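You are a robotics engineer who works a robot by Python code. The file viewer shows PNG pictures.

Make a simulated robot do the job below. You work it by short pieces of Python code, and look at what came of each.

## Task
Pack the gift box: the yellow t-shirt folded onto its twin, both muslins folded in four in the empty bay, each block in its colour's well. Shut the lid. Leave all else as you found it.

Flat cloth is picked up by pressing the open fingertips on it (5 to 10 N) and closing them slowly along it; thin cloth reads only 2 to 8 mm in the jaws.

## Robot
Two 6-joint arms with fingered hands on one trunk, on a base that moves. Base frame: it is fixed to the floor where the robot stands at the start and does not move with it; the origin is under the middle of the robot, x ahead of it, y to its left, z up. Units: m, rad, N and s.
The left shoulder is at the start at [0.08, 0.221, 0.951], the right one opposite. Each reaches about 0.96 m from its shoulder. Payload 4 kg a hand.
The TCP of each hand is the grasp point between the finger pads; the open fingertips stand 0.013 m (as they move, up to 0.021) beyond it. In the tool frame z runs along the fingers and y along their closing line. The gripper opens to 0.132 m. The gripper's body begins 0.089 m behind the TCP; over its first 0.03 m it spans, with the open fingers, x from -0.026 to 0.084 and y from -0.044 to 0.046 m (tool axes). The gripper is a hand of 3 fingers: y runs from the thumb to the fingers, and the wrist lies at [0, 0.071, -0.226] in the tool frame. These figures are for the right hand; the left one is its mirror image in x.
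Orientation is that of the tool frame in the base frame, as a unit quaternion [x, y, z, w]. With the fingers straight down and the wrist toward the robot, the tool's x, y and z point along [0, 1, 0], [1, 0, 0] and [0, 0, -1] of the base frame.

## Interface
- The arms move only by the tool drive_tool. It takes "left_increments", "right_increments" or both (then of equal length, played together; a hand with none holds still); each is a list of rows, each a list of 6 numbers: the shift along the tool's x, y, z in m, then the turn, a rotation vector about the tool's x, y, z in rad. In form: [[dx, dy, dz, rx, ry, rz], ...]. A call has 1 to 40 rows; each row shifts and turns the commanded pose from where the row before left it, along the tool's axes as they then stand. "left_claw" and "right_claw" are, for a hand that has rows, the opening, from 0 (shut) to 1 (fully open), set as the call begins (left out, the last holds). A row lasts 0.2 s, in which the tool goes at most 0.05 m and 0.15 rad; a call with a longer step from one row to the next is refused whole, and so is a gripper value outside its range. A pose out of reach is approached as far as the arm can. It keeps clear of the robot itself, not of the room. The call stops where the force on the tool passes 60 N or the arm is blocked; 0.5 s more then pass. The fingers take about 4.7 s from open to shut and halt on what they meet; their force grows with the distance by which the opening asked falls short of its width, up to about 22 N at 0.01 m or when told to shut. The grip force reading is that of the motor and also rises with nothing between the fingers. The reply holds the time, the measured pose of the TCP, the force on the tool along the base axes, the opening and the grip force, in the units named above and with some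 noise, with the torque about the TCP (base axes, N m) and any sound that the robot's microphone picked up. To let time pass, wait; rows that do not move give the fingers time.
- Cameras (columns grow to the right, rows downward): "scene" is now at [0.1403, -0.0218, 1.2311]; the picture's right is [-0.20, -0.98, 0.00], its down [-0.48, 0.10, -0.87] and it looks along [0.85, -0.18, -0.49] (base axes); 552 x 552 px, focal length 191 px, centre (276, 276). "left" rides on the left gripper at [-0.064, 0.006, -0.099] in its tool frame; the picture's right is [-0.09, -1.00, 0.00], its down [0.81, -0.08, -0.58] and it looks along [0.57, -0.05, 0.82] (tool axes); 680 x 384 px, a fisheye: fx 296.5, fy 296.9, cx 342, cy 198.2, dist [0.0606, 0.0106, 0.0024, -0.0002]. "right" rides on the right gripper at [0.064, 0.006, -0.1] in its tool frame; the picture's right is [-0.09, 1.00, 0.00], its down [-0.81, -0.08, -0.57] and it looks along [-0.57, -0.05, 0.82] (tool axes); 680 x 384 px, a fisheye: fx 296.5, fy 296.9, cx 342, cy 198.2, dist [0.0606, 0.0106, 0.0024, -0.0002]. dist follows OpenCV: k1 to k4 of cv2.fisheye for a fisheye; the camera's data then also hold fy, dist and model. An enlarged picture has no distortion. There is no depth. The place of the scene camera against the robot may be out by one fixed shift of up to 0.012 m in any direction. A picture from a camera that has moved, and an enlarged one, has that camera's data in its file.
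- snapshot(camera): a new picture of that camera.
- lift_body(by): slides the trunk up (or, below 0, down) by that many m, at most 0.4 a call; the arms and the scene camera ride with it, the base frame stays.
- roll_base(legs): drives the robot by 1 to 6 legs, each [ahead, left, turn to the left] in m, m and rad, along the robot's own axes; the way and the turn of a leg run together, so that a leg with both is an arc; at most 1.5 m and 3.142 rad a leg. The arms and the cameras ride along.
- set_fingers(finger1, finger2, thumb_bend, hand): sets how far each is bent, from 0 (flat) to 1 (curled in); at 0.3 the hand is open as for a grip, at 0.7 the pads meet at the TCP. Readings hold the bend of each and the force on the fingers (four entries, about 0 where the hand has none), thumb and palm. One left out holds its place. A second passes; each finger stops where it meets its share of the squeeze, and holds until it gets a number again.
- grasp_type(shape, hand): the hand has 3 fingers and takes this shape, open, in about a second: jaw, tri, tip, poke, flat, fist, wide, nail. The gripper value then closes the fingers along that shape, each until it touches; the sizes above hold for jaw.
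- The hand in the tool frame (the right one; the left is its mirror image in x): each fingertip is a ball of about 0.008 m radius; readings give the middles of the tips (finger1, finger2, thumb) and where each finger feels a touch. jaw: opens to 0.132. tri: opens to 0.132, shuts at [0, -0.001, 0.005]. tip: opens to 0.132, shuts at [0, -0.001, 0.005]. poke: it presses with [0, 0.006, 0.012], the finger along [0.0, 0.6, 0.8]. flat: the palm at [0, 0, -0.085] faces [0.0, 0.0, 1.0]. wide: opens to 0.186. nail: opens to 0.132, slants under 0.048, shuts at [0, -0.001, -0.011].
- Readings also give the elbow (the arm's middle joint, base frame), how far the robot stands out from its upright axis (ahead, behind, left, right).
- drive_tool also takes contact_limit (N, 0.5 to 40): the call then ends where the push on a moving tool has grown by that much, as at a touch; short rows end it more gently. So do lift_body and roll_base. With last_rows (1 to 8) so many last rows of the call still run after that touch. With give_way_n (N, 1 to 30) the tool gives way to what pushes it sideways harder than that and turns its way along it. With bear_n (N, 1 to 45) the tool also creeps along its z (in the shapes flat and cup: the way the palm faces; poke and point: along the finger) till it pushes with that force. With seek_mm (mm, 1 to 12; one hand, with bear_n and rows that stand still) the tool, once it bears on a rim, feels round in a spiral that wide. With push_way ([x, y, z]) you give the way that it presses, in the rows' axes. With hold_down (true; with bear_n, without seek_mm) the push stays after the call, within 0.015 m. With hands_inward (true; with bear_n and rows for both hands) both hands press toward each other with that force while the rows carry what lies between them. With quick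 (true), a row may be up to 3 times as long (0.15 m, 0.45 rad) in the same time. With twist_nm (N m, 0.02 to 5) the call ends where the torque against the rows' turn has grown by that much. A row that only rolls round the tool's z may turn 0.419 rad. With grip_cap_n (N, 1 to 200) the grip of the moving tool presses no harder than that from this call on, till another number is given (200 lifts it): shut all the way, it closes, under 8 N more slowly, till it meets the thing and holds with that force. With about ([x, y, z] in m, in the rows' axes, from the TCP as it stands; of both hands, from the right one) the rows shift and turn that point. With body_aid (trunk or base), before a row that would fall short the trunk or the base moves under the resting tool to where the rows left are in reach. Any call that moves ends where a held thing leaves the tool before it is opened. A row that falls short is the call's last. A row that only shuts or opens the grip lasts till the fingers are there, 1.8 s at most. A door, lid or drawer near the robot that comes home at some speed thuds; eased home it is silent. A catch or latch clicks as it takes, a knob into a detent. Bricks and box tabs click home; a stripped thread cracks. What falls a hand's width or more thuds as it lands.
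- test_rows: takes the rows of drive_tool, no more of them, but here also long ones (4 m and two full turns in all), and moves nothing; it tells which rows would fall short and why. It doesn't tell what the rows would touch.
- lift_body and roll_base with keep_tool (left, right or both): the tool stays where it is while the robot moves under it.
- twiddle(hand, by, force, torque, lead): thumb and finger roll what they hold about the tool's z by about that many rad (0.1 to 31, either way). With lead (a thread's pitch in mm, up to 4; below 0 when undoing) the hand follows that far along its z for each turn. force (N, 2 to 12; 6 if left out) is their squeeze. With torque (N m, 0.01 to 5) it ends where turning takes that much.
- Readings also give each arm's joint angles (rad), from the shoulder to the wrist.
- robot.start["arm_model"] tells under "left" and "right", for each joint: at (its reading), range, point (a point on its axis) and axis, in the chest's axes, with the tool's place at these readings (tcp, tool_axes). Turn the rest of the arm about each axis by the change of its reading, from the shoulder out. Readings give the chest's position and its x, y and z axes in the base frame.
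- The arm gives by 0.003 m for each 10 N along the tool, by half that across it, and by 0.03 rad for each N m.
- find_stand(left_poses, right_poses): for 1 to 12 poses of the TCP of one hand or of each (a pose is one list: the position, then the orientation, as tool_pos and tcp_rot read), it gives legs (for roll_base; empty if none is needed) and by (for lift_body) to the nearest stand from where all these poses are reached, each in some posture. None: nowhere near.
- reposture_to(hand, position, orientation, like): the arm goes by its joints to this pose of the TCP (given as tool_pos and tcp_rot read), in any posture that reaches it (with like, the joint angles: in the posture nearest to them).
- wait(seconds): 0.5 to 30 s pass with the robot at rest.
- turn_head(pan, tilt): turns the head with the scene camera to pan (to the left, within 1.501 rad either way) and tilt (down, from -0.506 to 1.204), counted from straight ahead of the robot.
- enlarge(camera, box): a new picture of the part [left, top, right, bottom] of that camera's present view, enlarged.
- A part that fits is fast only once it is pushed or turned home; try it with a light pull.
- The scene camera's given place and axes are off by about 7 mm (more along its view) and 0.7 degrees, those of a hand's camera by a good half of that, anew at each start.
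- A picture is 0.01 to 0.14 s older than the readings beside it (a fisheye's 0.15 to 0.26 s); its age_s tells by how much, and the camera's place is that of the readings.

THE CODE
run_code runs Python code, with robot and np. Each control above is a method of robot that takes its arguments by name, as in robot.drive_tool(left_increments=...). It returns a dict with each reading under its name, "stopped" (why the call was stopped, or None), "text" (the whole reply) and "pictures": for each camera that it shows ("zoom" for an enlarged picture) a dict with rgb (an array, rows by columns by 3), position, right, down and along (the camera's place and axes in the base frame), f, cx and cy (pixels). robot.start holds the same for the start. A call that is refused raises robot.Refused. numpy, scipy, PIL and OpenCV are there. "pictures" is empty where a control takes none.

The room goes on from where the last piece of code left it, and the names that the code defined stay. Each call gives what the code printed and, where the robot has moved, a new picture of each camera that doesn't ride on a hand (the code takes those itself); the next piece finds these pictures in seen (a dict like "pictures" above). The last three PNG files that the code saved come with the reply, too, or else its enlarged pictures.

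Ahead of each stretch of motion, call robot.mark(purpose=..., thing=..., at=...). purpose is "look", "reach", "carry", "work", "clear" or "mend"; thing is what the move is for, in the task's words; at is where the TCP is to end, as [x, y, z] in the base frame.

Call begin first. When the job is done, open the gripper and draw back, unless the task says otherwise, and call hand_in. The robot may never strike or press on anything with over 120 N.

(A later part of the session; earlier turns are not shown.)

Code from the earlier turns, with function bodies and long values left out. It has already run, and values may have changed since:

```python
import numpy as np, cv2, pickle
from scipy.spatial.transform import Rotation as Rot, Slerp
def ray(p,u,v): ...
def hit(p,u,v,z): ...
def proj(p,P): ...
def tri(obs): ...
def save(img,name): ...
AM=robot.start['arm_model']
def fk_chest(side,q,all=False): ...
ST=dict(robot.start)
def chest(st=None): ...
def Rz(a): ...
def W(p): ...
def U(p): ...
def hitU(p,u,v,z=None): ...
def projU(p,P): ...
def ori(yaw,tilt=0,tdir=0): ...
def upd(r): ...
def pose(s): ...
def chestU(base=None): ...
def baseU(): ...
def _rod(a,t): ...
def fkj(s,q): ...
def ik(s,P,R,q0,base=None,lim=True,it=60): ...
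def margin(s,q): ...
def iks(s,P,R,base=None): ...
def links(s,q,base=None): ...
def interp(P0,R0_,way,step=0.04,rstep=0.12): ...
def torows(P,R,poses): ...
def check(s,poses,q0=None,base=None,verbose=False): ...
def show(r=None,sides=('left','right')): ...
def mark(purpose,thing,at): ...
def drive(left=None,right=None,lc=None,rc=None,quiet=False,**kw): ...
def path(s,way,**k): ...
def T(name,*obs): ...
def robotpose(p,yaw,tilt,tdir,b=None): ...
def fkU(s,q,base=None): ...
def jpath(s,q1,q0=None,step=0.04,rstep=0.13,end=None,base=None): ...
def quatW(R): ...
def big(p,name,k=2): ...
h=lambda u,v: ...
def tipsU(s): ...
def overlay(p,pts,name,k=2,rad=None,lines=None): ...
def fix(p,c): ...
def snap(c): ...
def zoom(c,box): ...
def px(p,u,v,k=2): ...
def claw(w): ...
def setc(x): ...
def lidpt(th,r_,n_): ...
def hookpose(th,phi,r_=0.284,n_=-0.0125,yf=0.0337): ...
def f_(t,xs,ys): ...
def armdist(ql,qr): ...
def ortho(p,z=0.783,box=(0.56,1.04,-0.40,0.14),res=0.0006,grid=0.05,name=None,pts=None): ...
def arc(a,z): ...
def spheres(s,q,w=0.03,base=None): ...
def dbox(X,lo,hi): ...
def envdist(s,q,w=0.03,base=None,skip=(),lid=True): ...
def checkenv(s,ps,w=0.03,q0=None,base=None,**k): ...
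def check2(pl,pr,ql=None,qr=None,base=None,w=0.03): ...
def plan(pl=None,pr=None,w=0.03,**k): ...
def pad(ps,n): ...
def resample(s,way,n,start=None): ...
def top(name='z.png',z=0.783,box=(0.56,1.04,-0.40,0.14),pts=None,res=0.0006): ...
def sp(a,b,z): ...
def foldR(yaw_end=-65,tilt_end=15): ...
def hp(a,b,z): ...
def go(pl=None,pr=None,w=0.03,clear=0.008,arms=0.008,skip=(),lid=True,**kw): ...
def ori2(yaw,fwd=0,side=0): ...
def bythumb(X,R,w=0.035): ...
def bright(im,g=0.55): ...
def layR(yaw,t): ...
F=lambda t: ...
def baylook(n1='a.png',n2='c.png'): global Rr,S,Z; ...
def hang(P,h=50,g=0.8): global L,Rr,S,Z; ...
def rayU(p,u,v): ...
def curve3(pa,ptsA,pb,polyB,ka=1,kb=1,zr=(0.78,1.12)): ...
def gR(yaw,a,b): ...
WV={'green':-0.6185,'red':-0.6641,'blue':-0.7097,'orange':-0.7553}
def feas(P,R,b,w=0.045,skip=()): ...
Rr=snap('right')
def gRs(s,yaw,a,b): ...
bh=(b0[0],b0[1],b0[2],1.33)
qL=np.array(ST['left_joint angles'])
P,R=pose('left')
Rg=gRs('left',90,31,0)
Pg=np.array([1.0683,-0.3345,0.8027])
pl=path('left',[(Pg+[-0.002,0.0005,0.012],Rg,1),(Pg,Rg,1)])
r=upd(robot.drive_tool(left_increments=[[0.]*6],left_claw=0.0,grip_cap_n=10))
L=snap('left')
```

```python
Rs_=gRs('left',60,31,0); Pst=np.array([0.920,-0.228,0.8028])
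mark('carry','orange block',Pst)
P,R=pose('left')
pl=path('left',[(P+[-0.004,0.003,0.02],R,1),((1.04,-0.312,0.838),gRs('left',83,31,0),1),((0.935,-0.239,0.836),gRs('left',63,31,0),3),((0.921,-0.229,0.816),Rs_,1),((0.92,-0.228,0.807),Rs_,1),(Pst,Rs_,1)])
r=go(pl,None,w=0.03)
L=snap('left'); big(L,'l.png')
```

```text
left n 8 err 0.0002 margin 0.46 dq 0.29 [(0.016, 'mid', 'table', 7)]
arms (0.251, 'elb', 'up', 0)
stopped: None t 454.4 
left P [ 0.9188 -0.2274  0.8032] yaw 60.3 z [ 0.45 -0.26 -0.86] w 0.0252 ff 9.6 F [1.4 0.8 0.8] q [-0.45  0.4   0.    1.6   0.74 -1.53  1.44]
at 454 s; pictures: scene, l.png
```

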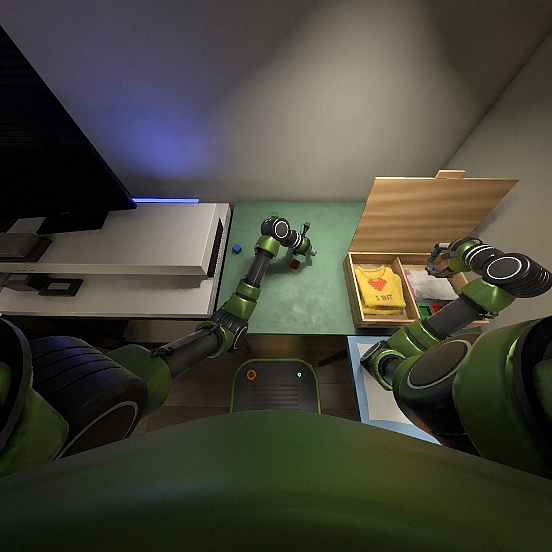

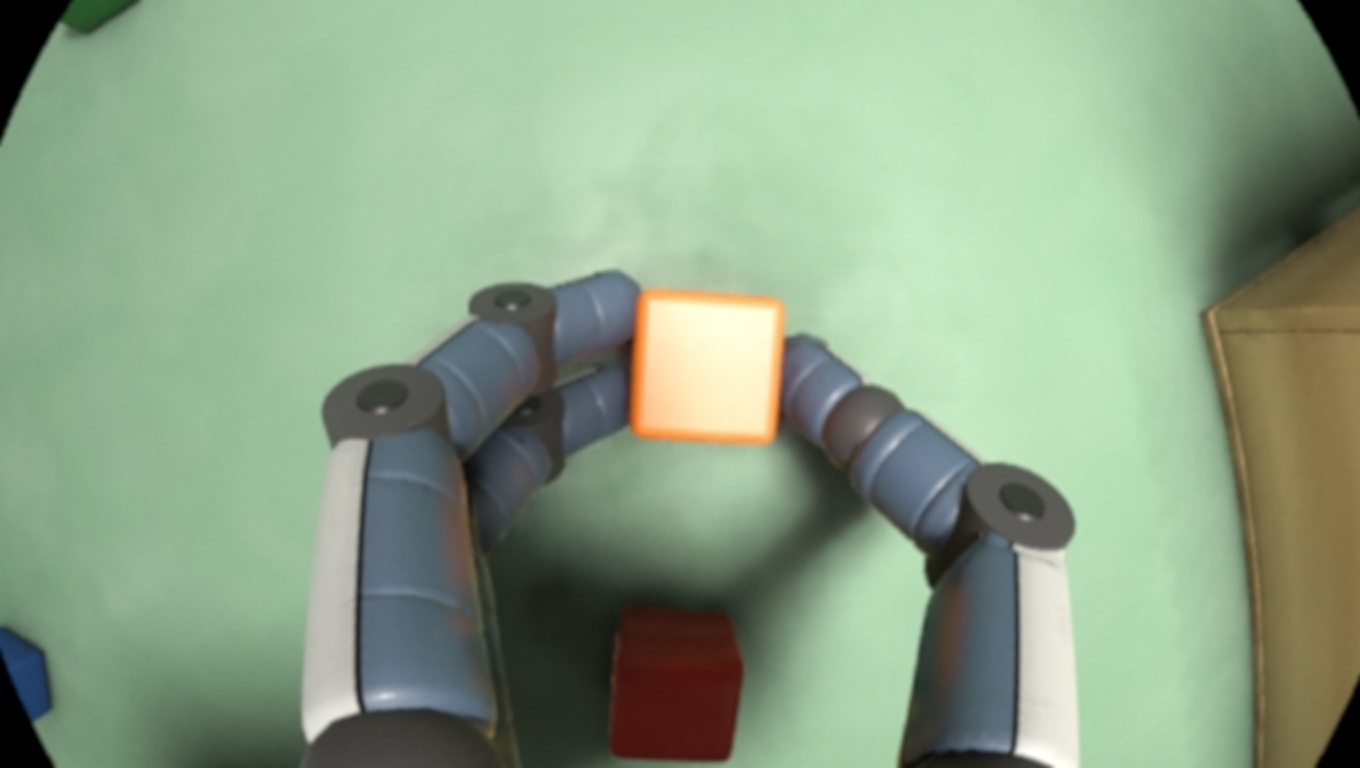

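```python
b0=baseU(); qL=np.array(ST['left_joint angles']); qR=np.array(ST['right_joint angles'])
GRN=np.array([1.129,-0.0995])
for a in (8,12,15,18,22):
    R_=gRs('right',-98,a,0); P_=np.array([*GRN,0.8025])-R_@[0,0,0.005]
    q,e=ik('right',P_,R_,[-0.3,0.9,0,0.9,0.5,-1,2.0]); print(a,P_.round(4),round(e,4),q.round(2),envdist('right',q,0.054))
# left park
for Pk,Rk in [((0.70,0.20,1.0),gRs('left',90,35,0)),((0.68,0.25,1.0),gRs('left',110,35,0)),((0.72,0.24,1.02),gRs('left',100,40,0)),((0.66,0.3,1.0),gRs('left',120,35,0))]:
    q,e=ik('left',Pk,Rk,qL); print(Pk,round(e,4),q.round(2),round(margin('left',q),2),envdist('left',q,0.054), links('left',q)[[3,5]].round(2).tolist())
    R_=gRs('right',-53,8,0); q2,e2=ik('right',(0.925,0.058,0.807),R_,[-0.3,0.5,0,1.2,0.8,-1.4,1.3],bh)
    A=spheres('left',q,0.054,bh);B=spheres('right',q2,0.05,bh)
    print('   ',e2,q2.round(2),min((round(float(np.linalg.norm(x-y)-r1-r2),3),n1,n2) for n1,x,r1 in A for n2,y,r2 in B))
print(AM['left']['range'],AM['right']['range'])
```

```text
8 [ 1.1283 -0.0994  0.8075] 0.0239 [-0.23  1.25  0.    0.13  0.67 -1.07  1.66] (0.03, 'mid', 'table')
12 [ 1.128  -0.0994  0.8074] 0.002 [-0.24  1.2   0.    0.21  0.67 -1.04  1.64] (0.026, 'mid', 'table')
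15 [ 1.1277 -0.0993  0.8073] 0.0 [-0.24  1.05  0.    0.5   0.62 -1.11  1.71] (0.025, 'mid', 'table')
18 [ 1.1275 -0.0993  0.8073] 0.0 [-0.25  0.98  0.    0.64  0.59 -1.13  1.73] (0.024, 'mid', 'table')
22 [ 1.1271 -0.0992  0.8071] 0.0 [-0.26  0.9   0.    0.77  0.56 -1.12  1.73] (0.023, 'mid', 'table')
(0.7, 0.2, 1.0) 0.0956 [ 0.74  0.23  0.    2.57  1.51 -2.01  1.99] 0.0 (0.027, 'elb', 'table') [[0.48, 0.19, 0.86], [0.59, 0.3, 1.17]]
    5.5221675068649095e-06 [-0.52  0.79  0.    0.71  0.71 -1.49  1.34] (0.201, 'ttip', 'wrist')
(0.68, 0.25, 1.0) 0.0858 [ 0.85  0.17  0.    2.57  1.29 -2.01  2.03] 0.0 (0.02, 'elb', 'table') [[0.46, 0.19, 0.86], [0.57, 0.31, 1.16]]
    5.5221675068649095e-06 [-0.52  0.79  0.    0.71  0.71 -1.49  1.34] (0.24, 'tmid', 'wrist')
(0.72, 0.24, 1.02) 0.0624 [ 0.79  0.26  0.    2.57  1.37 -2.01  1.95] 0.0 (0.03, 'elb', 'table') [[0.48, 0.2, 0.87], [0.58, 0.31, 1.18]]
    5.5221675068649095e-06 [-0.52  0.79  0.    0.71  0.71 -1.49  1.34] (0.225, 'tmid', 'wrist')
(0.66, 0.3, 1.0) 0.0791 [ 1.    0.18  0.    2.57  1.26 -2.01  2.02] 0.0 (0.021, 'elb', 'table') [[0.45, 0.2, 0.86], [0.54, 0.34, 1.16]]
    5.5221675068649095e-06 [-0.52  0.79  0.    0.71  0.71 -1.49  1.34] (0.281, 'up', 'elb')
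[[-1.8675, 1.8675], [-1.15192, 2.16421], [0.0, 0.0], [0.03491, 2.56563], [-2.86234, 2.86234], [-2.00713, 2.00713], [-3.00197, 3.00197]] [[-1.8675, 1.8675], [-1.15192, 2.16421], [0.0, 0.0], [0.03491, 2.56563], [-2.86234, 2.86234], [-2.00713, 2.00713], [-3.00197, 3.00197]]
at 454 s; pictures: none, as the robot has not moved
```

```python
R_=gRs('right',-53,8,0); qB,e2=ik('right',(0.925,0.058,0.807),R_,[-0.3,0.5,0,1.2,0.8,-1.4,1.3],bh)
def adist(ql,qr,base=None,w=0.054):
    A=spheres('left',ql,w,base);B=spheres('right',qr,w,base)
    return min((round(float(np.linalg.norm(x-y)-r1-r2),3),n1,n2) for n1,x,r1 in A for n2,y,r2 in B)
qG,_=ik('right',(1.1277,-0.0993,0.8073),gRs('right',-98,15,0),[-0.3,0.9,0,0.9,0.5,-1,2.0])
for q in ([0.25,0.0,0,2.2,0.74,-1.53,1.44],[0.35,-0.2,0,2.35,0.74,-1.53,1.44],[0.45,-0.3,0,2.35,0.74,-1.53,1.44],[0.4,-0.1,0,2.35,0.74,-1.53,1.44],[0.5,0.0,0,2.35,0.74,-1.53,1.44],[0.4,0.1,0,2.35,0.74,-1.53,1.44]):
    q=np.array(q); P_,R_=fkU('left',q); print(q,P_.round(3),R_[:,2].round(2),envdist('left',q,0.054),links('left',q)[[3,5]].round(2).tolist(),adist(q,qB,bh),adist(q,qG))
for cz in (1.22,1.28,1.33,1.36):
  b_=(b0[0],b0[1],b0[2],cz)
  for k,a in (('green',15),('red',8),('blue',8),('orange',8),('orange',0)):
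    o=[]
    for z in (0.864,0.90):
        q,e=ik('right',(0.6383,WV[k],z),gRs('right',180,a,0),qR,b_); o.append('e%.3f m%.2f %s %s'%(e,margin('right',q),q.round(2),envdist('right',q,0.03,b_,skip=('wells',))))
    print(cz,k,a,*o)
```

```text
[ 0.25  0.    0.    2.2   0.74 -1.53  1.44] [0.881 0.156 0.851] [ 0.67  0.13 -0.73] (-0.086, 'mid', 'shelf') [[0.43, 0.12, 0.85], [0.72, 0.2, 1.02]] (0.02, 'tmid', 'body') (0.24, 'tknu', 'body')
[ 0.35 -0.2   0.    2.35  0.74 -1.53  1.44] [0.803 0.178 0.828] [ 0.61  0.18 -0.77] (-0.045, 'tip', 'shelf') [[0.36, 0.1, 0.85], [0.64, 0.2, 1.0]] (0.075, 'tmid', 'body') (0.304, 'body', 'elb')
[ 0.45 -0.3   0.    2.35  0.74 -1.53  1.44] [0.757 0.2   0.789] [ 0.52  0.21 -0.83] (-0.044, 'tip', 'desk') [[0.33, 0.08, 0.85], [0.61, 0.22, 0.98]] (0.116, 'tmid', 'tknu') (0.334, 'wrist', 'elb')
[ 0.4  -0.1   0.    2.35  0.74 -1.53  1.44] [0.833 0.213 0.871] [ 0.67  0.24 -0.7 ] (-0.064, 'tip', 'shelf') [[0.39, 0.11, 0.84], [0.66, 0.22, 1.03]] (0.091, 'tknu', 'body') (0.304, 'tknu', 'body')
[ 0.5   0.    0.    2.35  0.74 -1.53  1.44] [0.849 0.272 0.917] [ 0.7   0.34 -0.62] (-0.034, 'tip', 'shelf') [[0.43, 0.13, 0.85], [0.66, 0.26, 1.06]] (0.149, 'tknu', 'body') (0.331, 'tknu', 'body')
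[ 0.4   0.1   0.    2.35  0.74 -1.53  1.44] [0.889 0.237 0.967] [ 0.79  0.29 -0.54] (0.014, 'elb', 'table') [[0.46, 0.14, 0.85], [0.69, 0.24, 1.09]] (0.12, 'tknu', 'wrist') (0.288, 'tknu', 'body')
1.22 green 15 e0.000 m0.12 [ 0.93 -0.01  0.    2.44  0.41 -1.79  2.35] (0.001, 'tip', 'bF') e0.000 m0.08 [ 0.93  0.08  0.    2.49  0.43 -1.91  2.4 ] (0.012, 'elb', 'table')
1.22 red 8 e0.000 m0.13 [ 1.06  0.15  0.    2.28  0.56 -1.88  2.36] (0.001, 'tip', 'bF') e0.000 m0.03 [ 1.06  0.22  0.    2.31  0.58 -1.97  2.43] (0.025, 'elb', 'table')
1.22 blue 8 e0.000 m0.14 [ 1.12  0.23  0.    2.15  0.58 -1.87  2.3 ] (0.001, 'tip', 'bF') e0.000 m0.05 [ 1.12  0.3   0.    2.18  0.6  -1.95  2.37] (0.026, 'tip', 'bF')
1.22 orange 8 e0.000 m0.16 [ 1.16  0.32  0.    2.01  0.6  -1.85  2.25] (0.001, 'tip', 'bF') e0.000 m0.08 [ 1.16  0.39  0.    2.05  0.62 -1.93  2.31] (0.026, 'tip', 'bF')
1.22 orange 0 e0.000 m0.09 [ 1.19  0.39  0.    1.92  0.68 -1.91  2.32] (0.001, 'tip', 'bF') e0.000 m0.02 [ 1.19  0.45  0.    1.95  0.7  -1.98  2.39] (0.027, 'tip', 'bF')
1.28 green 15 e0.000 m0.22 [ 0.93 -0.13  0.    2.35  0.4  -1.59  2.26] (0.001, 'tip', 'bF') e0.000 m0.16 [ 0.93 -0.06  0.    2.41  0.41 -1.71  2.31] (0.025, 'tip', 'bF')
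1.28 red 8 e0.000 m0.29 [ 1.06  0.04  0.    2.19  0.53 -1.71  2.26] (0.001, 'tip', 'bF') e0.000 m0.20 [ 1.06  0.1   0.    2.24  0.54 -1.81  2.32] (0.026, 'tip', 'bF')
1.28 blue 8 e0.000 m0.29 [ 1.12  0.14  0.    2.07  0.56 -1.72  2.21] (0.001, 'tip', 'bF') e0.000 m0.20 [ 1.12  0.19  0.    2.12  0.57 -1.81  2.26] (0.026, 'tip', 'bF')
1.28 orange 8 e0.000 m0.30 [ 1.17  0.24  0.    1.94  0.58 -1.71  2.15] (0.001, 'tip', 'bF') e0.000 m0.22 [ 1.17  0.29  0.    1.99  0.59 -1.79  2.21] (0.026, 'tip', 'bF')
1.28 orange 0 e0.000 m0.22 [ 1.19  0.31  0.    1.84  0.65 -1.79  2.22] (0.001, 'tip', 'bF') e0.000 m0.14 [ 1.19  0.35  0.    1.89  0.67 -1.86  2.28] (0.027, 'tip', 'bF')
1.33 green 15 e0.000 m0.32 [ 0.93 -0.19  0.    2.25  0.41 -1.44  2.2 ] (0.001, 'tip', 'bF') e0.000 m0.24 [ 0.93 -0.15  0.    2.32  0.4  -1.55  2.24] (0.025, 'tip', 'bF')
1.33 red 8 e0.000 m0.43 [ 1.06 -0.03  0.    2.1   0.53 -1.58  2.18] (0.001, 'tip', 'bF') e0.000 m0.33 [ 1.06  0.02  0.    2.17  0.53 -1.68  2.24] (0.026, 'tip', 'bF')
1.33 blue 8 e0.000 m0.41 [ 1.12  0.08  0.    1.98  0.55 -1.59  2.13] (0.001, 'tip', 'bF') e0.000 m0.32 [ 1.12  0.12  0.    2.05  0.56 -1.68  2.18] (0.026, 'tip', 'bF')
1.33 orange 8 e0.000 m0.41 [ 1.17  0.18  0.    1.85  0.58 -1.59  2.08] (0.001, 'tip', 'bF') e0.000 m0.33 [ 1.17  0.22  0.    1.92  0.58 -1.68  2.13] (0.026, 'tip', 'bF')
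1.33 orange 0 e0.000 m0.33 [ 1.19  0.25  0.    1.76  0.64 -1.68  2.14] (0.001, 'tip', 'bF') e0.000 m0.25 [ 1.19  0.29  0.    1.82  0.65 -1.76  2.2 ] (0.027, 'tip', 'bF')
1.36 green 15 e0.000 m0.38 [ 0.93 -0.22  0.    2.18  0.41 -1.35  2.16] (0.001, 'tip', 'bF') e0.000 m0.30 [ 0.93 -0.19  0.    2.26  0.41 -1.45  2.2 ] (0.025, 'tip', 'bF')
1.36 red 8 e0.000 m0.51 [ 1.06 -0.05  0.    2.04  0.53 -1.5   2.13] (0.001, 'tip', 'bF') e0.000 m0.41 [ 1.06 -0.02  0.    2.11  0.53 -1.6   2.19] (0.026, 'tip', 'bF')
1.36 blue 8 e0.000 m0.49 [ 1.12  0.05  0.    1.92  0.56 -1.52  2.08] (0.001, 'tip', 'bF') e0.000 m0.40 [ 1.12  0.08  0.    1.99  0.55 -1.61  2.14] (0.026, 'tip', 'bF')
1.36 orange 8 e0.000 m0.48 [ 1.17  0.16  0.    1.79  0.58 -1.52  2.03] (0.001, 'tip', 'bF') e0.000 m0.40 [ 1.17  0.19  0.    1.86  0.58 -1.61  2.09] (0.026, 'tip', 'bF')
1.36 orange 0 e0.000 m0.39 [ 1.19  0.23  0.    1.7   0.64 -1.62  2.09] (0.001, 'tip', 'bF') e0.000 m0.31 [ 1.19  0.26  0.    1.77  0.64 -1.7   2.15] (0.027, 'tip', 'bF')
at 454 s; pictures: none, as the robot has not moved
```

```python
qPark=np.array([0.45,0.12,0,2.42,0.74,-1.55,1.44]); Pk,Rk=fkU('left',qPark); print(Pk,envdist('left',qPark,0.054),adist(qPark,qB,bh))
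P,R=pose('left')
pl=path('left',[(P+[0,0,0.025],R,1),(P+[0,0.008,0.06],R,1)])
pl+=resample('left',[((0.90,-0.08,0.96),Rot.from_matrix(R).as_matrix()@Rot.from_rotvec(0.4*Rot.from_matrix(R.T@Rk).as_rotvec()).as_matrix()),(Pk,Rk)],12,start=pl[-1])
RgG=gRs('right',-98,15,0)
PhG=np.array([1.112,-0.105,0.845])
pr=[pose('right')]*2+resample('right',[((0.775,-0.47,0.95),gRs('right',-160,12,10)),((0.80,-0.31,0.95),gRs('right',-135,15,0)),((0.92,-0.18,0.92),gRs('right',-112,15,0)),((1.07,-0.115,0.875),RgG),(PhG,RgG)],19)
plan(pl,pr,w=0.05)
check('right',pr,verbose=True)
```

```text
[0.8758 0.2582 1.0027] (0.016, 'elb', 'table') (0.152, 'tknu', 'wrist')
left n 14 err 0.0 margin 0.12 dq 0.15 q [ 0.45  0.12  0.    2.42  0.74 -1.55  1.44] step 0.044 0.10 [(0.015, 'elb', 'table', 12), (0.038, 'elb', 'desk', 4)]
right n 21 err 0.0595 margin 0.0 dq 0.29 q [-0.24  0.95  0.    0.82  0.57 -1.29  1.84] step 0.042 0.13 [(-0.008, 'elb', 'bF', 6), (0.025, 'elb', 'table', 0), (0.04, 'elb', 'bL', 15)]
arms (0.287, 'elb', 'elb', 15)
0 [ 0.765 -0.62   0.935] [ 0.89  0.22  0.    2.3   0.69 -1.61  2.6 ] e0.0000 el [ 0.47 -0.42  0.86] wr [ 0.62 -0.6   1.12]
1 [ 0.765 -0.62   0.935] [ 0.89  0.22  0.    2.3   0.69 -1.61  2.6 ] e0.0000 el [ 0.47 -0.42  0.86] wr [ 0.62 -0.6   1.12]
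2 [ 0.767 -0.59   0.938] [ 0.78  0.24  0.    2.34  0.59 -1.73  2.61] e0.0000 el [ 0.49 -0.42  0.87] wr [ 0.64 -0.57  1.14]
3 [ 0.769 -0.561  0.941] [ 0.67  0.27  0.    2.36  0.5  -1.84  2.62] e0.0000 el [ 0.5  -0.42  0.87] wr [ 0.66 -0.54  1.15]
4 [ 0.771 -0.531  0.944] [ 0.55  0.3   0.    2.37  0.39 -1.95  2.62] e0.0000 el [ 0.52 -0.41  0.87] wr [ 0.68 -0.51  1.16]
5 [ 0.773 -0.502  0.947] [ 0.43  0.33  0.    2.36  0.3  -2.01  2.61] e0.0188 el [ 0.54 -0.4   0.88] wr [ 0.7  -0.47  1.17]
6 [ 0.775 -0.471  0.95 ] [ 0.31  0.37  0.    2.34  0.2  -2.01  2.59] e0.0595 el [ 0.56 -0.38  0.89] wr [ 0.73 -0.44  1.18]
7 [ 0.781 -0.434  0.95 ] [ 0.23  0.35  0.    2.38  0.23 -2.01  2.59] e0.0532 el [ 0.56 -0.37  0.88] wr [ 0.72 -0.41  1.18]
8 [ 0.787 -0.395  0.95 ] [ 0.15  0.32  0.    2.41  0.27 -2.01  2.59] e0.0403 el [ 0.55 -0.35  0.88] wr [ 0.72 -0.38  1.18]
9 [ 0.793 -0.355  0.95 ] [ 0.06  0.3   0.    2.43  0.3  -2.01  2.57] e0.0241 el [ 0.54 -0.34  0.87] wr [ 0.71 -0.35  1.17]
10 [ 0.799 -0.318  0.95 ] [-0.02  0.28  0.    2.44  0.32 -2.01  2.56] e0.0067 el [ 0.54 -0.33  0.87] wr [ 0.71 -0.32  1.17]
11 [ 0.823 -0.285  0.944] [-0.08  0.31  0.    2.36  0.34 -1.97  2.52] e0.0000 el [ 0.54 -0.32  0.87] wr [ 0.73 -0.3   1.16]
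12 [ 0.849 -0.257  0.938] [-0.13  0.34  0.    2.26  0.36 -1.92  2.48] e0.0000 el [ 0.56 -0.31  0.88] wr [ 0.76 -0.28  1.16]
13 [ 0.877 -0.226  0.931] [-0.18  0.39  0.    2.15  0.38 -1.86  2.43] e0.0000 el [ 0.57 -0.3   0.89] wr [ 0.79 -0.26  1.15]
14 [ 0.905 -0.196  0.924] [-0.21  0.44  0.    2.02  0.41 -1.81  2.37] e0.0000 el [ 0.59 -0.29  0.9 ] wr [ 0.82 -0.24  1.14]
15 [ 0.936 -0.173  0.915] [-0.23  0.5   0.    1.89  0.44 -1.75  2.3 ] e0.0000 el [ 0.6  -0.28  0.91] wr [ 0.86 -0.22  1.13]
16 [ 0.973 -0.157  0.904] [-0.24  0.57  0.    1.72  0.47 -1.68  2.22] e0.0000 el [ 0.62 -0.28  0.93] wr [ 0.9  -0.21  1.12]
17 [ 1.008 -0.142  0.894] [-0.24  0.64  0.    1.55  0.5  -1.61  2.13] e0.0000 el [ 0.64 -0.27  0.94] wr [ 0.93 -0.2   1.11]
18 [ 1.045 -0.126  0.882] [-0.24  0.74  0.    1.34  0.53 -1.54  2.03] e0.0000 el [ 0.67 -0.26  0.97] wr [ 0.98 -0.18  1.1 ]
19 [ 1.079 -0.113  0.868] [-0.24  0.83  0.    1.11  0.55 -1.44  1.93] e0.0001 el [ 0.69 -0.26  1.  ] wr [ 1.01 -0.17  1.09]
20 [ 1.112 -0.105  0.845] [-0.24  0.95  0.    0.82  0.57 -1.29  1.84] e0.0000 el [ 0.71 -0.25  1.03] wr [ 1.04 -0.17  1.06]
at 454 s; pictures: none, as the robot has not moved
```

```python
def qspline(s,qs,n,base=None,own=True):
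    """smooth path through joint waypoints, evenly spaced in tool motion"""
    from scipy.interpolate import PchipInterpolator
    qs=np.array(qs,float); d=np.r_[0,np.cumsum(np.linalg.norm(np.diff(qs,axis=0),axis=1))]
    f=PchipInterpolator(d,qs,axis=0); tt=np.linspace(0,d[-1],400); F_=[fkU(s,q,base) for q in f(tt)]
    ds=np.r_[0,np.cumsum([max(np.linalg.norm(a[0]-b[0])/0.045,np.linalg.norm(Rot.from_matrix(a[1].T@b[1]).as_rotvec())/0.135) for a,b in zip(F_,F_[1:])])]
    n=max(n or 0,int(np.ceil(ds[-1])))
    ti=np.interp(np.linspace(0,ds[-1],n+1),ds,tt); off=pose(s)[0]-F_[0][0] if own else np.zeros(3)
    return [(fkU(s,q,base)[0]+off*(1-k/n),fkU(s,q,base)[1]) for k,q in enumerate(f(ti))][1:]
qe,_=ik('right',PhG,RgG,qG)
pr=[pose('right')]*2+qspline('right',[qR,[0.35,0.16,0,2.42,0.55,-1.72,2.55],[-0.08,0.24,0,2.36,0.42,-1.75,2.45],[-0.23,0.55,0,1.78,0.47,-1.62,2.22],qe],None)
plan(pl,pr,w=0.05)
check('right',pr,verbose=True)
```

```text
left n 14 err 0.0 margin 0.12 dq 0.15 q [ 0.45  0.12  0.    2.42  0.74 -1.55  1.44] step 0.044 0.10 [(0.015, 'elb', 'table', 12), (0.038, 'elb', 'desk', 4)]
right n 18 err 0.0001 margin 0.15 dq 0.32 q [-0.24  0.95  0.    0.82  0.57 -1.29  1.84] step 0.044 0.12 [(0.011, 'fore', 'bF', 6), (0.019, 'elb', 'table', 4), (0.044, 'elb', 'bL', 13)]
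arms (0.227, 'tknu', 'tknu', 9)
0 [ 0.765 -0.62   0.935] [ 0.89  0.22  0.    2.3   0.69 -1.61  2.6 ] e0.0000 el [ 0.47 -0.42  0.86] wr [ 0.62 -0.6   1.12]
1 [ 0.765 -0.62   0.935] [ 0.89  0.22  0.    2.3   0.69 -1.61  2.6 ] e0.0000 el [ 0.47 -0.42  0.86] wr [ 0.62 -0.6   1.12]
2 [ 0.779 -0.578  0.932] [ 0.79  0.19  0.    2.34  0.67 -1.63  2.6 ] e0.0000 el [ 0.47 -0.41  0.86] wr [ 0.63 -0.57  1.12]
3 [ 0.791 -0.536  0.931] [ 0.68  0.18  0.    2.37  0.64 -1.66  2.59] e0.0000 el [ 0.48 -0.4   0.86] wr [ 0.65 -0.54  1.12]
4 [ 0.802 -0.493  0.93 ] [ 0.57  0.17  0.    2.39  0.61 -1.68  2.58] e0.0000 el [ 0.48 -0.38  0.86] wr [ 0.67 -0.5   1.12]
5 [ 0.812 -0.45   0.929] [ 0.45  0.16  0.    2.41  0.58 -1.7   2.56] e0.0000 el [ 0.48 -0.37  0.86] wr [ 0.68 -0.47  1.12]
6 [ 0.82  -0.406  0.927] [ 0.33  0.16  0.    2.41  0.54 -1.72  2.55] e0.0000 el [ 0.49 -0.36  0.86] wr [ 0.69 -0.43  1.13]
7 [ 0.829 -0.363  0.927] [ 0.2   0.17  0.    2.41  0.5  -1.73  2.52] e0.0000 el [ 0.5  -0.35  0.86] wr [ 0.71 -0.39  1.13]
8 [ 0.837 -0.32   0.93 ] [ 0.07  0.19  0.    2.39  0.46 -1.74  2.5 ] e0.0000 el [ 0.5  -0.34  0.86] wr [ 0.72 -0.35  1.13]
9 [ 0.846 -0.276  0.936] [-0.04  0.22  0.    2.37  0.43 -1.75  2.47] e0.0000 el [ 0.52 -0.33  0.86] wr [ 0.73 -0.31  1.14]
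10 [ 0.867 -0.239  0.942] [-0.13  0.28  0.    2.3   0.42 -1.74  2.41] e0.0000 el [ 0.54 -0.31  0.87] wr [ 0.75 -0.28  1.14]
11 [ 0.899 -0.21   0.939] [-0.17  0.36  0.    2.16  0.43 -1.71  2.35] e0.0000 el [ 0.56 -0.3   0.88] wr [ 0.79 -0.26  1.14]
12 [ 0.934 -0.183  0.933] [-0.21  0.44  0.    2.01  0.45 -1.68  2.3 ] e0.0000 el [ 0.59 -0.29  0.9 ] wr [ 0.83 -0.24  1.14]
13 [ 0.971 -0.161  0.924] [-0.23  0.53  0.    1.83  0.47 -1.63  2.24] e0.0000 el [ 0.61 -0.28  0.92] wr [ 0.87 -0.22  1.13]
14 [ 1.011 -0.145  0.913] [-0.23  0.62  0.    1.63  0.48 -1.58  2.16] e0.0000 el [ 0.64 -0.27  0.94] wr [ 0.92 -0.2   1.12]
15 [ 1.05  -0.13   0.899] [-0.24  0.72  0.    1.4   0.51 -1.51  2.07] e0.0000 el [ 0.66 -0.26  0.96] wr [ 0.97 -0.19  1.11]
16 [ 1.086 -0.115  0.878] [-0.24  0.83  0.    1.13  0.53 -1.42  1.96] e0.0001 el [ 0.69 -0.26  1.  ] wr [ 1.01 -0.18  1.09]
17 [ 1.112 -0.105  0.845] [-0.24  0.95  0.    0.82  0.57 -1.29  1.84] e0.0000 el [ 0.71 -0.25  1.03] wr [ 1.04 -0.17  1.06]
at 454 s; pictures: none, as the robot has not moved
```

```python
open('/workdir/runs/start0/lib.py','a').write('\n# qspline, adist defined in session\n')
pr=[pose('right')]*2+qspline('right',[qR,[0.35,0.225,0,2.42,0.55,-1.74,2.55],[-0.08,0.27,0,2.35,0.42,-1.75,2.45],[-0.23,0.55,0,1.78,0.47,-1.62,2.22],qe],None)
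plan(pl,pr,w=0.05)
mark('clear','orange block',Pk)
r=upd(robot.drive_tool(left_increments=[[0.]*6],left_claw=claw(0.052))); show(r,['left'])
P,R=pose('left')
pl=path('left',[(P+[0,0,0.025],R,1),(P+[0,0.008,0.06],R,1)])
pl+=resample('left',[((0.90,-0.08,0.96),R@Rot.from_rotvec(0.4*Rot.from_matrix(R.T@Rk).as_rotvec()).as_matrix()),(Pk,Rk)],12,start=pl[-1])
mark('reach','green block',PhG)
r=go(pl,pr,w=0.052,rc=claw(0.052))
Rr=snap('right'); big(Rr,'r.png')
ortho(Rr,0.809,(1.06,1.19,-0.165,-0.035),res=0.0002,grid=0.02,name='o.png',pts=[GRN])
```

```text
left n 14 err 0.0 margin 0.12 dq 0.15 q [ 0.45  0.12  0.    2.42  0.74 -1.55  1.44] step 0.044 0.10 [(0.015, 'elb', 'table', 12), (0.038, 'elb', 'desk', 4)]
right n 18 err 0.0001 margin 0.15 dq 0.32 q [-0.24  0.95  0.    0.82  0.57 -1.29  1.84] step 0.044 0.13 [(0.005, 'fore', 'bF', 6), (0.024, 'elb', 'table', 2), (0.044, 'elb', 'bL', 13)]
arms (0.232, 'tknu', 'tknu', 10)
stopped: None t 455.6 
left P [ 0.919  -0.2274  0.8032] yaw 60.3 z [ 0.44 -0.26 -0.86] w 0.0517 ff 0.1 F [1.  0.5 1.2] q [-0.45  0.4   0.    1.6   0.74 -1.53  1.45]
left n 14 err 0.0 margin 0.12 dq 0.15 [(0.015, 'elb', 'table', 12), (0.037, 'elb', 'desk', 5)]
right n 18 err 0.0001 margin 0.15 dq 0.32 [(0.005, 'fore', 'bF', 6), (0.024, 'elb', 'table', 2), (0.044, 'elb', 'bL', 13)]
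arms (0.231, 'tknu', 'tknu', 10)
Traceback (most recent call last):
  File "code201", line 10, in <module>
    r=go(pl,pr,w=0.052,rc=claw(0.052))
RuntimeError: not moved: reach or clearance
at 456 s; pictures: scene
```

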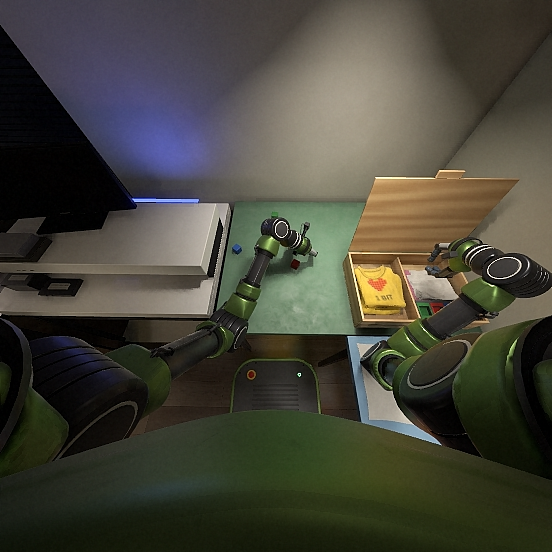

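```python
pr=[pose('right')]*2+qspline('right',[qR,[0.35,0.11,0,2.44,0.55,-1.68,2.55],[-0.08,0.20,0,2.38,0.42,-1.73,2.45],[-0.23,0.55,0,1.78,0.47,-1.62,2.22],qe],None)
print([p_[0].round(3).tolist() for p_ in pr])
r=go(pl,pr,w=0.052,rc=claw(0.052),clear=0.012)
Rr=snap('right'); big(Rr,'r.png')
ortho(Rr,0.809,(1.06,1.19,-0.165,-0.035),res=0.0002,grid=0.02,name='o.png',pts=[GRN])
```

```text
[[0.765, -0.62, 0.935], [0.765, -0.62, 0.935], [0.777, -0.578, 0.929], [0.788, -0.534, 0.925], [0.797, -0.491, 0.923], [0.805, -0.447, 0.92], [0.812, -0.403, 0.918], [0.82, -0.359, 0.918], [0.828, -0.315, 0.921], [0.837, -0.272, 0.927], [0.862, -0.237, 0.935], [0.897, -0.208, 0.934], [0.933, -0.183, 0.93], [0.971, -0.16, 0.923], [1.012, -0.145, 0.914], [1.051, -0.129, 0.901], [1.088, -0.115, 0.88], [1.112, -0.105, 0.845]]
left n 14 err 0.0 margin 0.12 dq 0.15 [(0.015, 'elb', 'table', 12), (0.037, 'elb', 'desk', 5)]
right n 18 err 0.0001 margin 0.13 dq 0.3 [(0.014, 'elb', 'table', 5), (0.018, 'elb', 'bF', 11), (0.044, 'elb', 'bL', 13)]
arms (0.222, 'tknu', 'tknu', 9)
stopped: None t 460.7 
left P [0.8783 0.258  1.0041] yaw 111.5 z [ 0.81  0.34 -0.48] w 0.0519 ff 0.0 F [-1.3  1.4  0.3] q [ 0.45  0.12  0.    2.43  0.74 -1.55  1.44]
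right P [ 1.1111 -0.1056  0.8429] yaw -97.8 z [ 0.26 -0.04 -0.97] w 0.0518 ff 0.1 F [-0.6 -0.5 -0.5] q [-0.24  0.93  0.    0.86  0.56 -1.31  1.85]
at 461 s; pictures: scene, r.png, o.png
```

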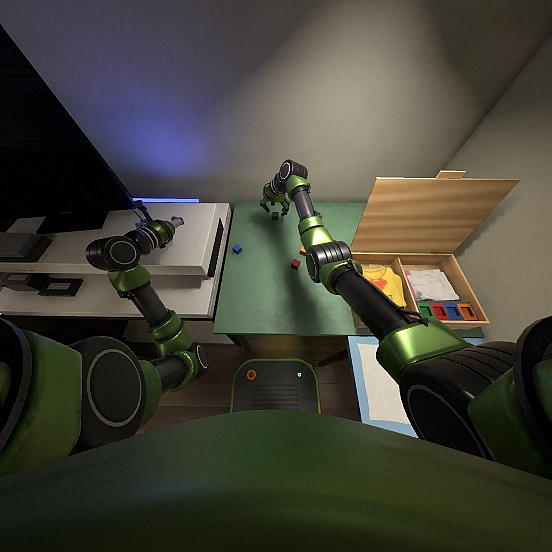

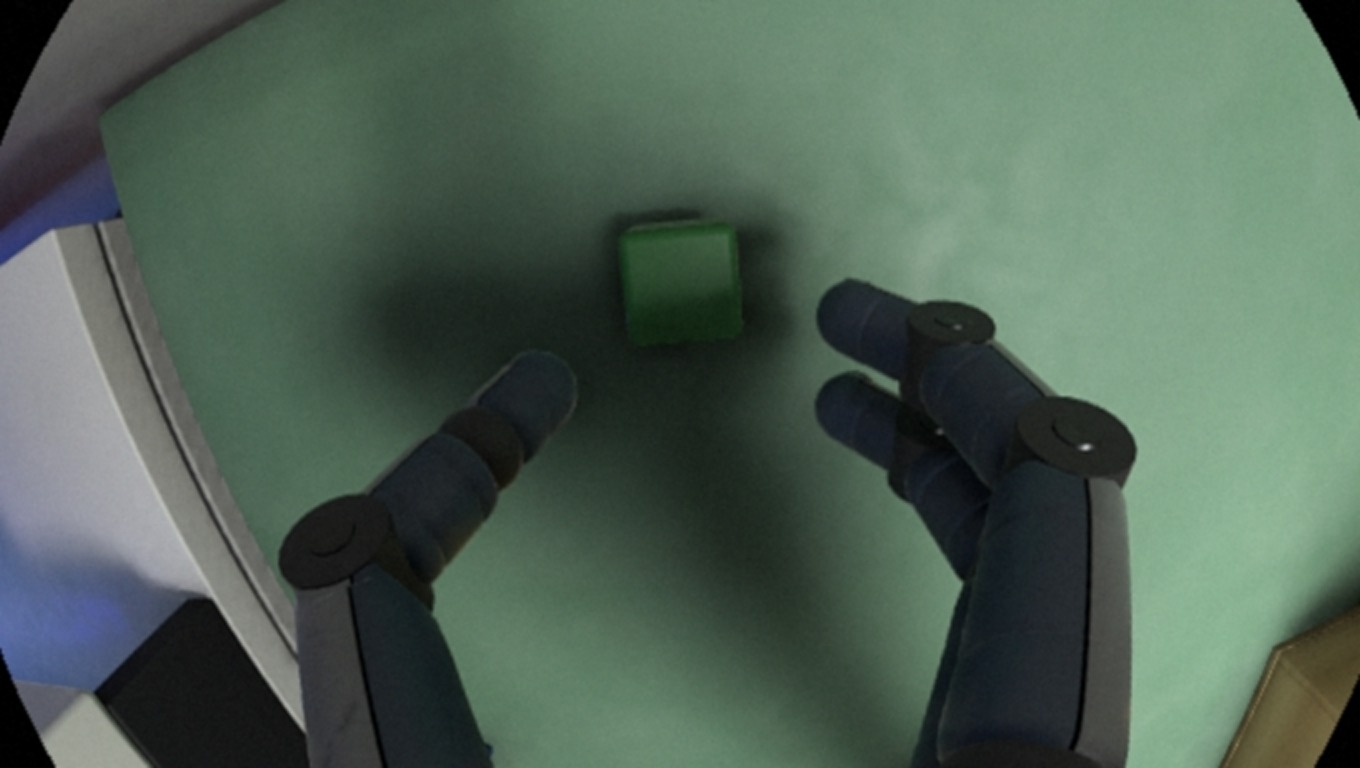

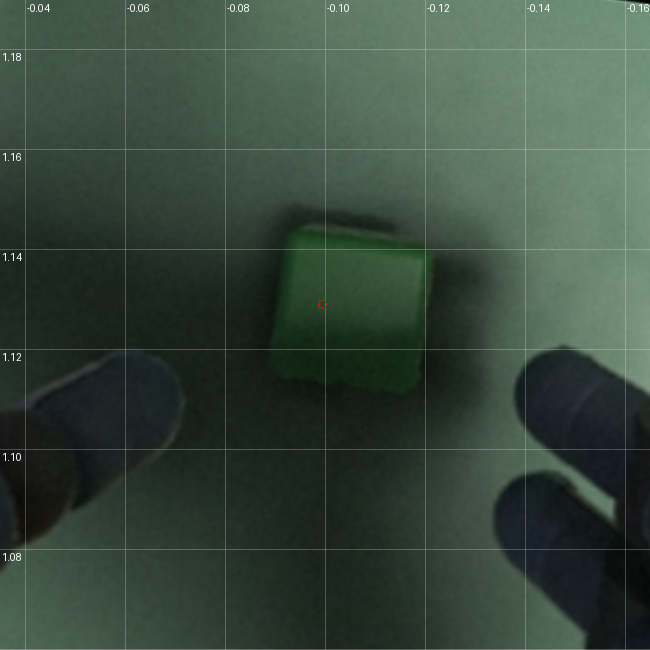

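```python
GRN=np.array([1.1277,-0.1055]); RgG=gRs('right',-97,15,0)
Pg=np.array([*GRN,0.8028])-RgG@[0,0,0.005]
mark('reach','green block',Pg)
pr=path('right',[(Pg+[-0.003,0,0.018],RgG,1),(Pg+[-0.0005,0,0.005],RgG,1),(Pg,RgG,1)])
r=go(None,pr,w=0.052)
Rr=snap('right'); save(cv2.resize(bright(Rr['rgb']),None,fx=2,fy=2,interpolation=cv2.INTER_CUBIC),'r.png')
Rb_=dict(Rr); Rb_['rgb']=bright(Rr['rgb'])
ortho(Rb_,0.809,(1.08,1.175,-0.155,-0.055),res=0.00015,grid=0.01,name='o.png',pts=[GRN]+[t[:2] for t in tipsU('right')])
print(tipsU('right'))
S=snap('scene')
for uu in (0.9,1.0,1.1):
    o_=U(S['position']); d_=hitU(S,135,208,0.9)-o_; print('TV corner',(o_+d_*(uu-o_[0])/d_[0]).round(3))
Z=zoom('scene',[0,120,240,360]); save(bright(Z['rgb']),'z.png')
```

```text
right n 3 err 0.0002 margin 0.52 dq 0.2 [(0.025, 'mid', 'table', 2)]
arms (0.316, 'tknu', 'body', 0)
stopped: None t 461.7 
right P [ 1.1265 -0.105   0.808 ] yaw -97.5 z [ 0.25 -0.03 -0.97] w 0.0518 ff 0.0 F [-0.2 -0.5 -0.3] q [-0.23  1.01  0.    0.6   0.61 -1.17  1.73]
[[ 1.1347 -0.1406  0.8048]
 [ 1.1115 -0.1376  0.7999]
 [ 1.1331 -0.0703  0.8037]]
TV corner [0.9   0.335 1.037]
TV corner [1.    0.428 0.949]
TV corner [1.1   0.521 0.861]
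at 462 s; pictures: scene, r.png, o.png, z.png
```

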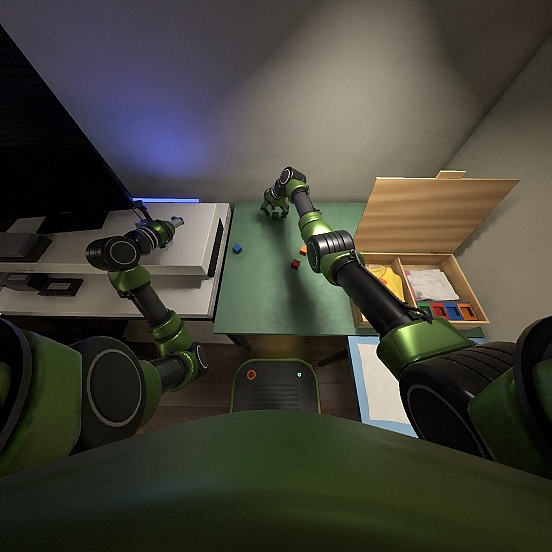

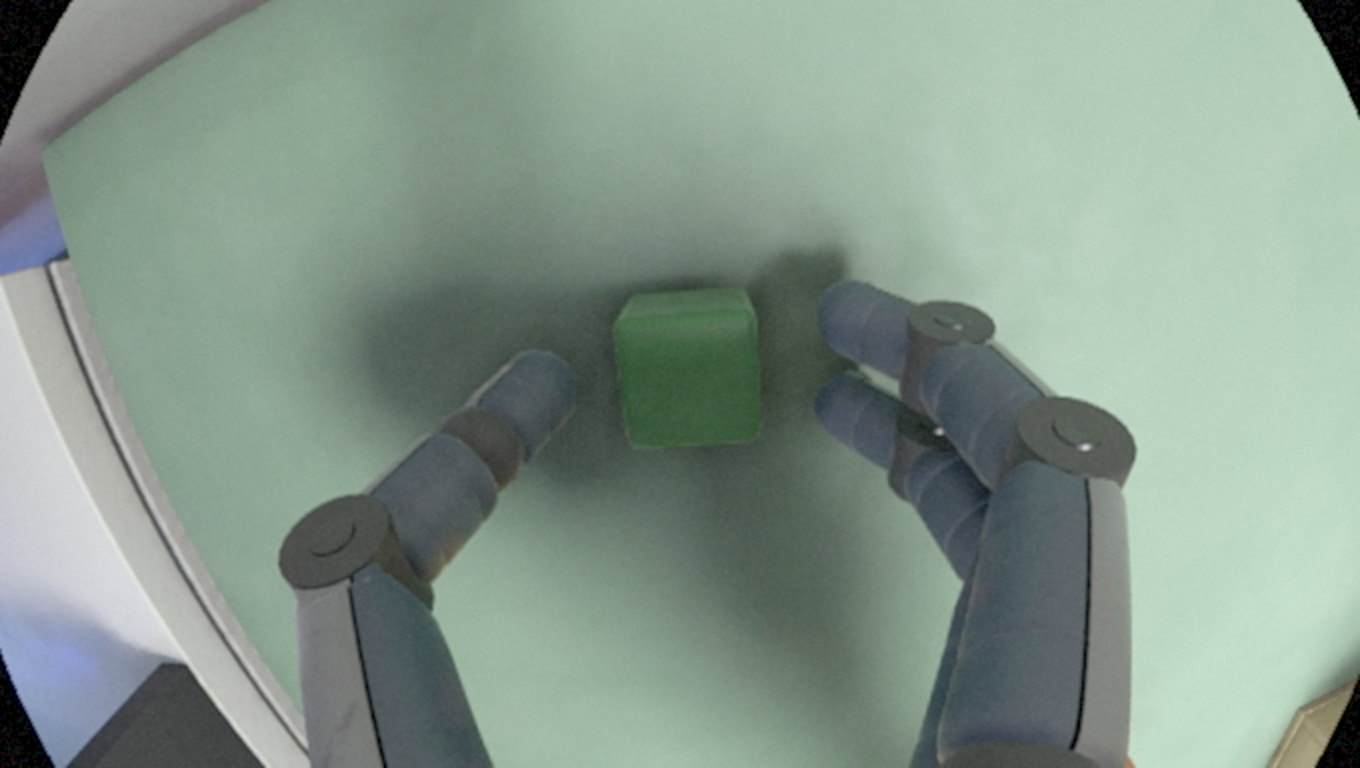

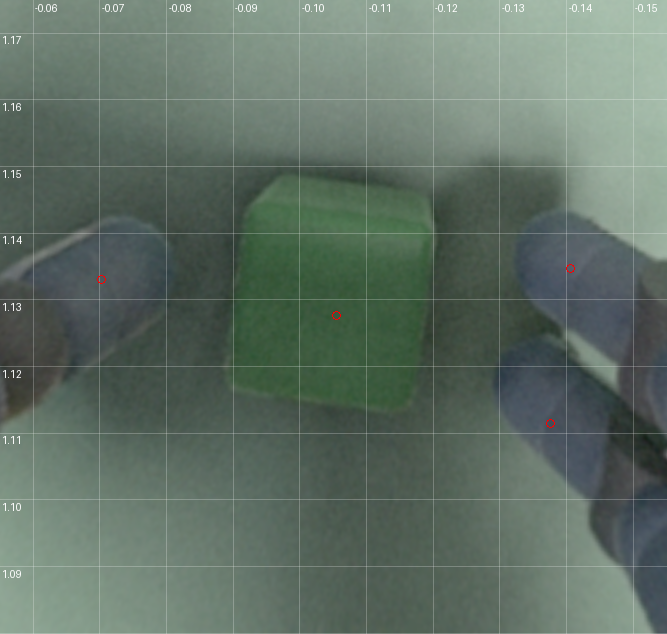

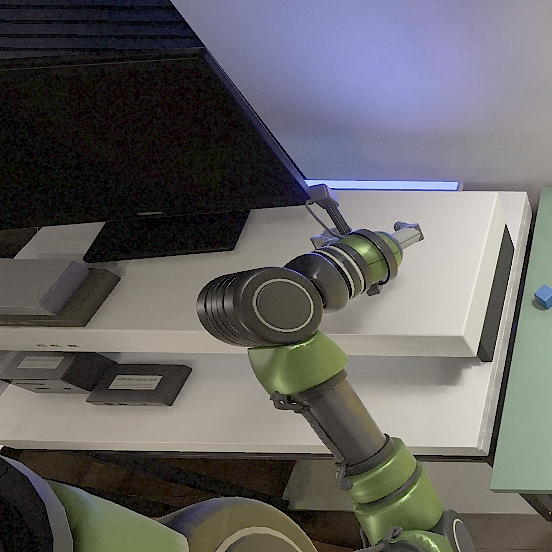

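```python
r=upd(robot.drive_tool(right_increments=[[0.]*6],right_claw=0.0,grip_cap_n=10)); show(r,['right'])
print(ST['right_finger forces'],ST['right_fingertips'],ST['right_touch'])
def rlook(z,box,pts=(),res=0.00015,grid=0.01,name='o.png'):
    global Rr
    Rr=snap('right'); Rb_=dict(Rr); Rb_['rgb']=bright(Rr['rgb'],0.65)
    save(cv2.resize(Rb_['rgb'],None,fx=2,fy=2,interpolation=cv2.INTER_CUBIC),'r.png')
    ortho(Rb_,z,box,res=res,grid=grid,name=name,pts=list(pts)); return Rb_
_=rlook(0.809,(1.08,1.175,-0.155,-0.055),[GRN])
PgG,RgG_=pose('right')
```

```text
stopped: None t 463.5 
right P [ 1.1274 -0.1053  0.8078] yaw -96.9 z [ 0.26 -0.03 -0.97] w 0.0279 ff 9.0 F [-0.6 -0.3 -0.5] q [-0.23  1.01  0.    0.59  0.62 -1.17  1.72]
[5.0, 3.8, 0.1, 0.0, 8.8, 0.0] [[0.012, 0.0188, 0.0048], [-0.0115, 0.0202, 0.0055], [0.0001, -0.0232, 0.0029]] [[0.011, 0.0132, 0.0039], [-0.0118, 0.0135, 0.005], [-0.0004, -0.0167, 0.0031]]
at 464 s; pictures: scene, r.png, o.png
```

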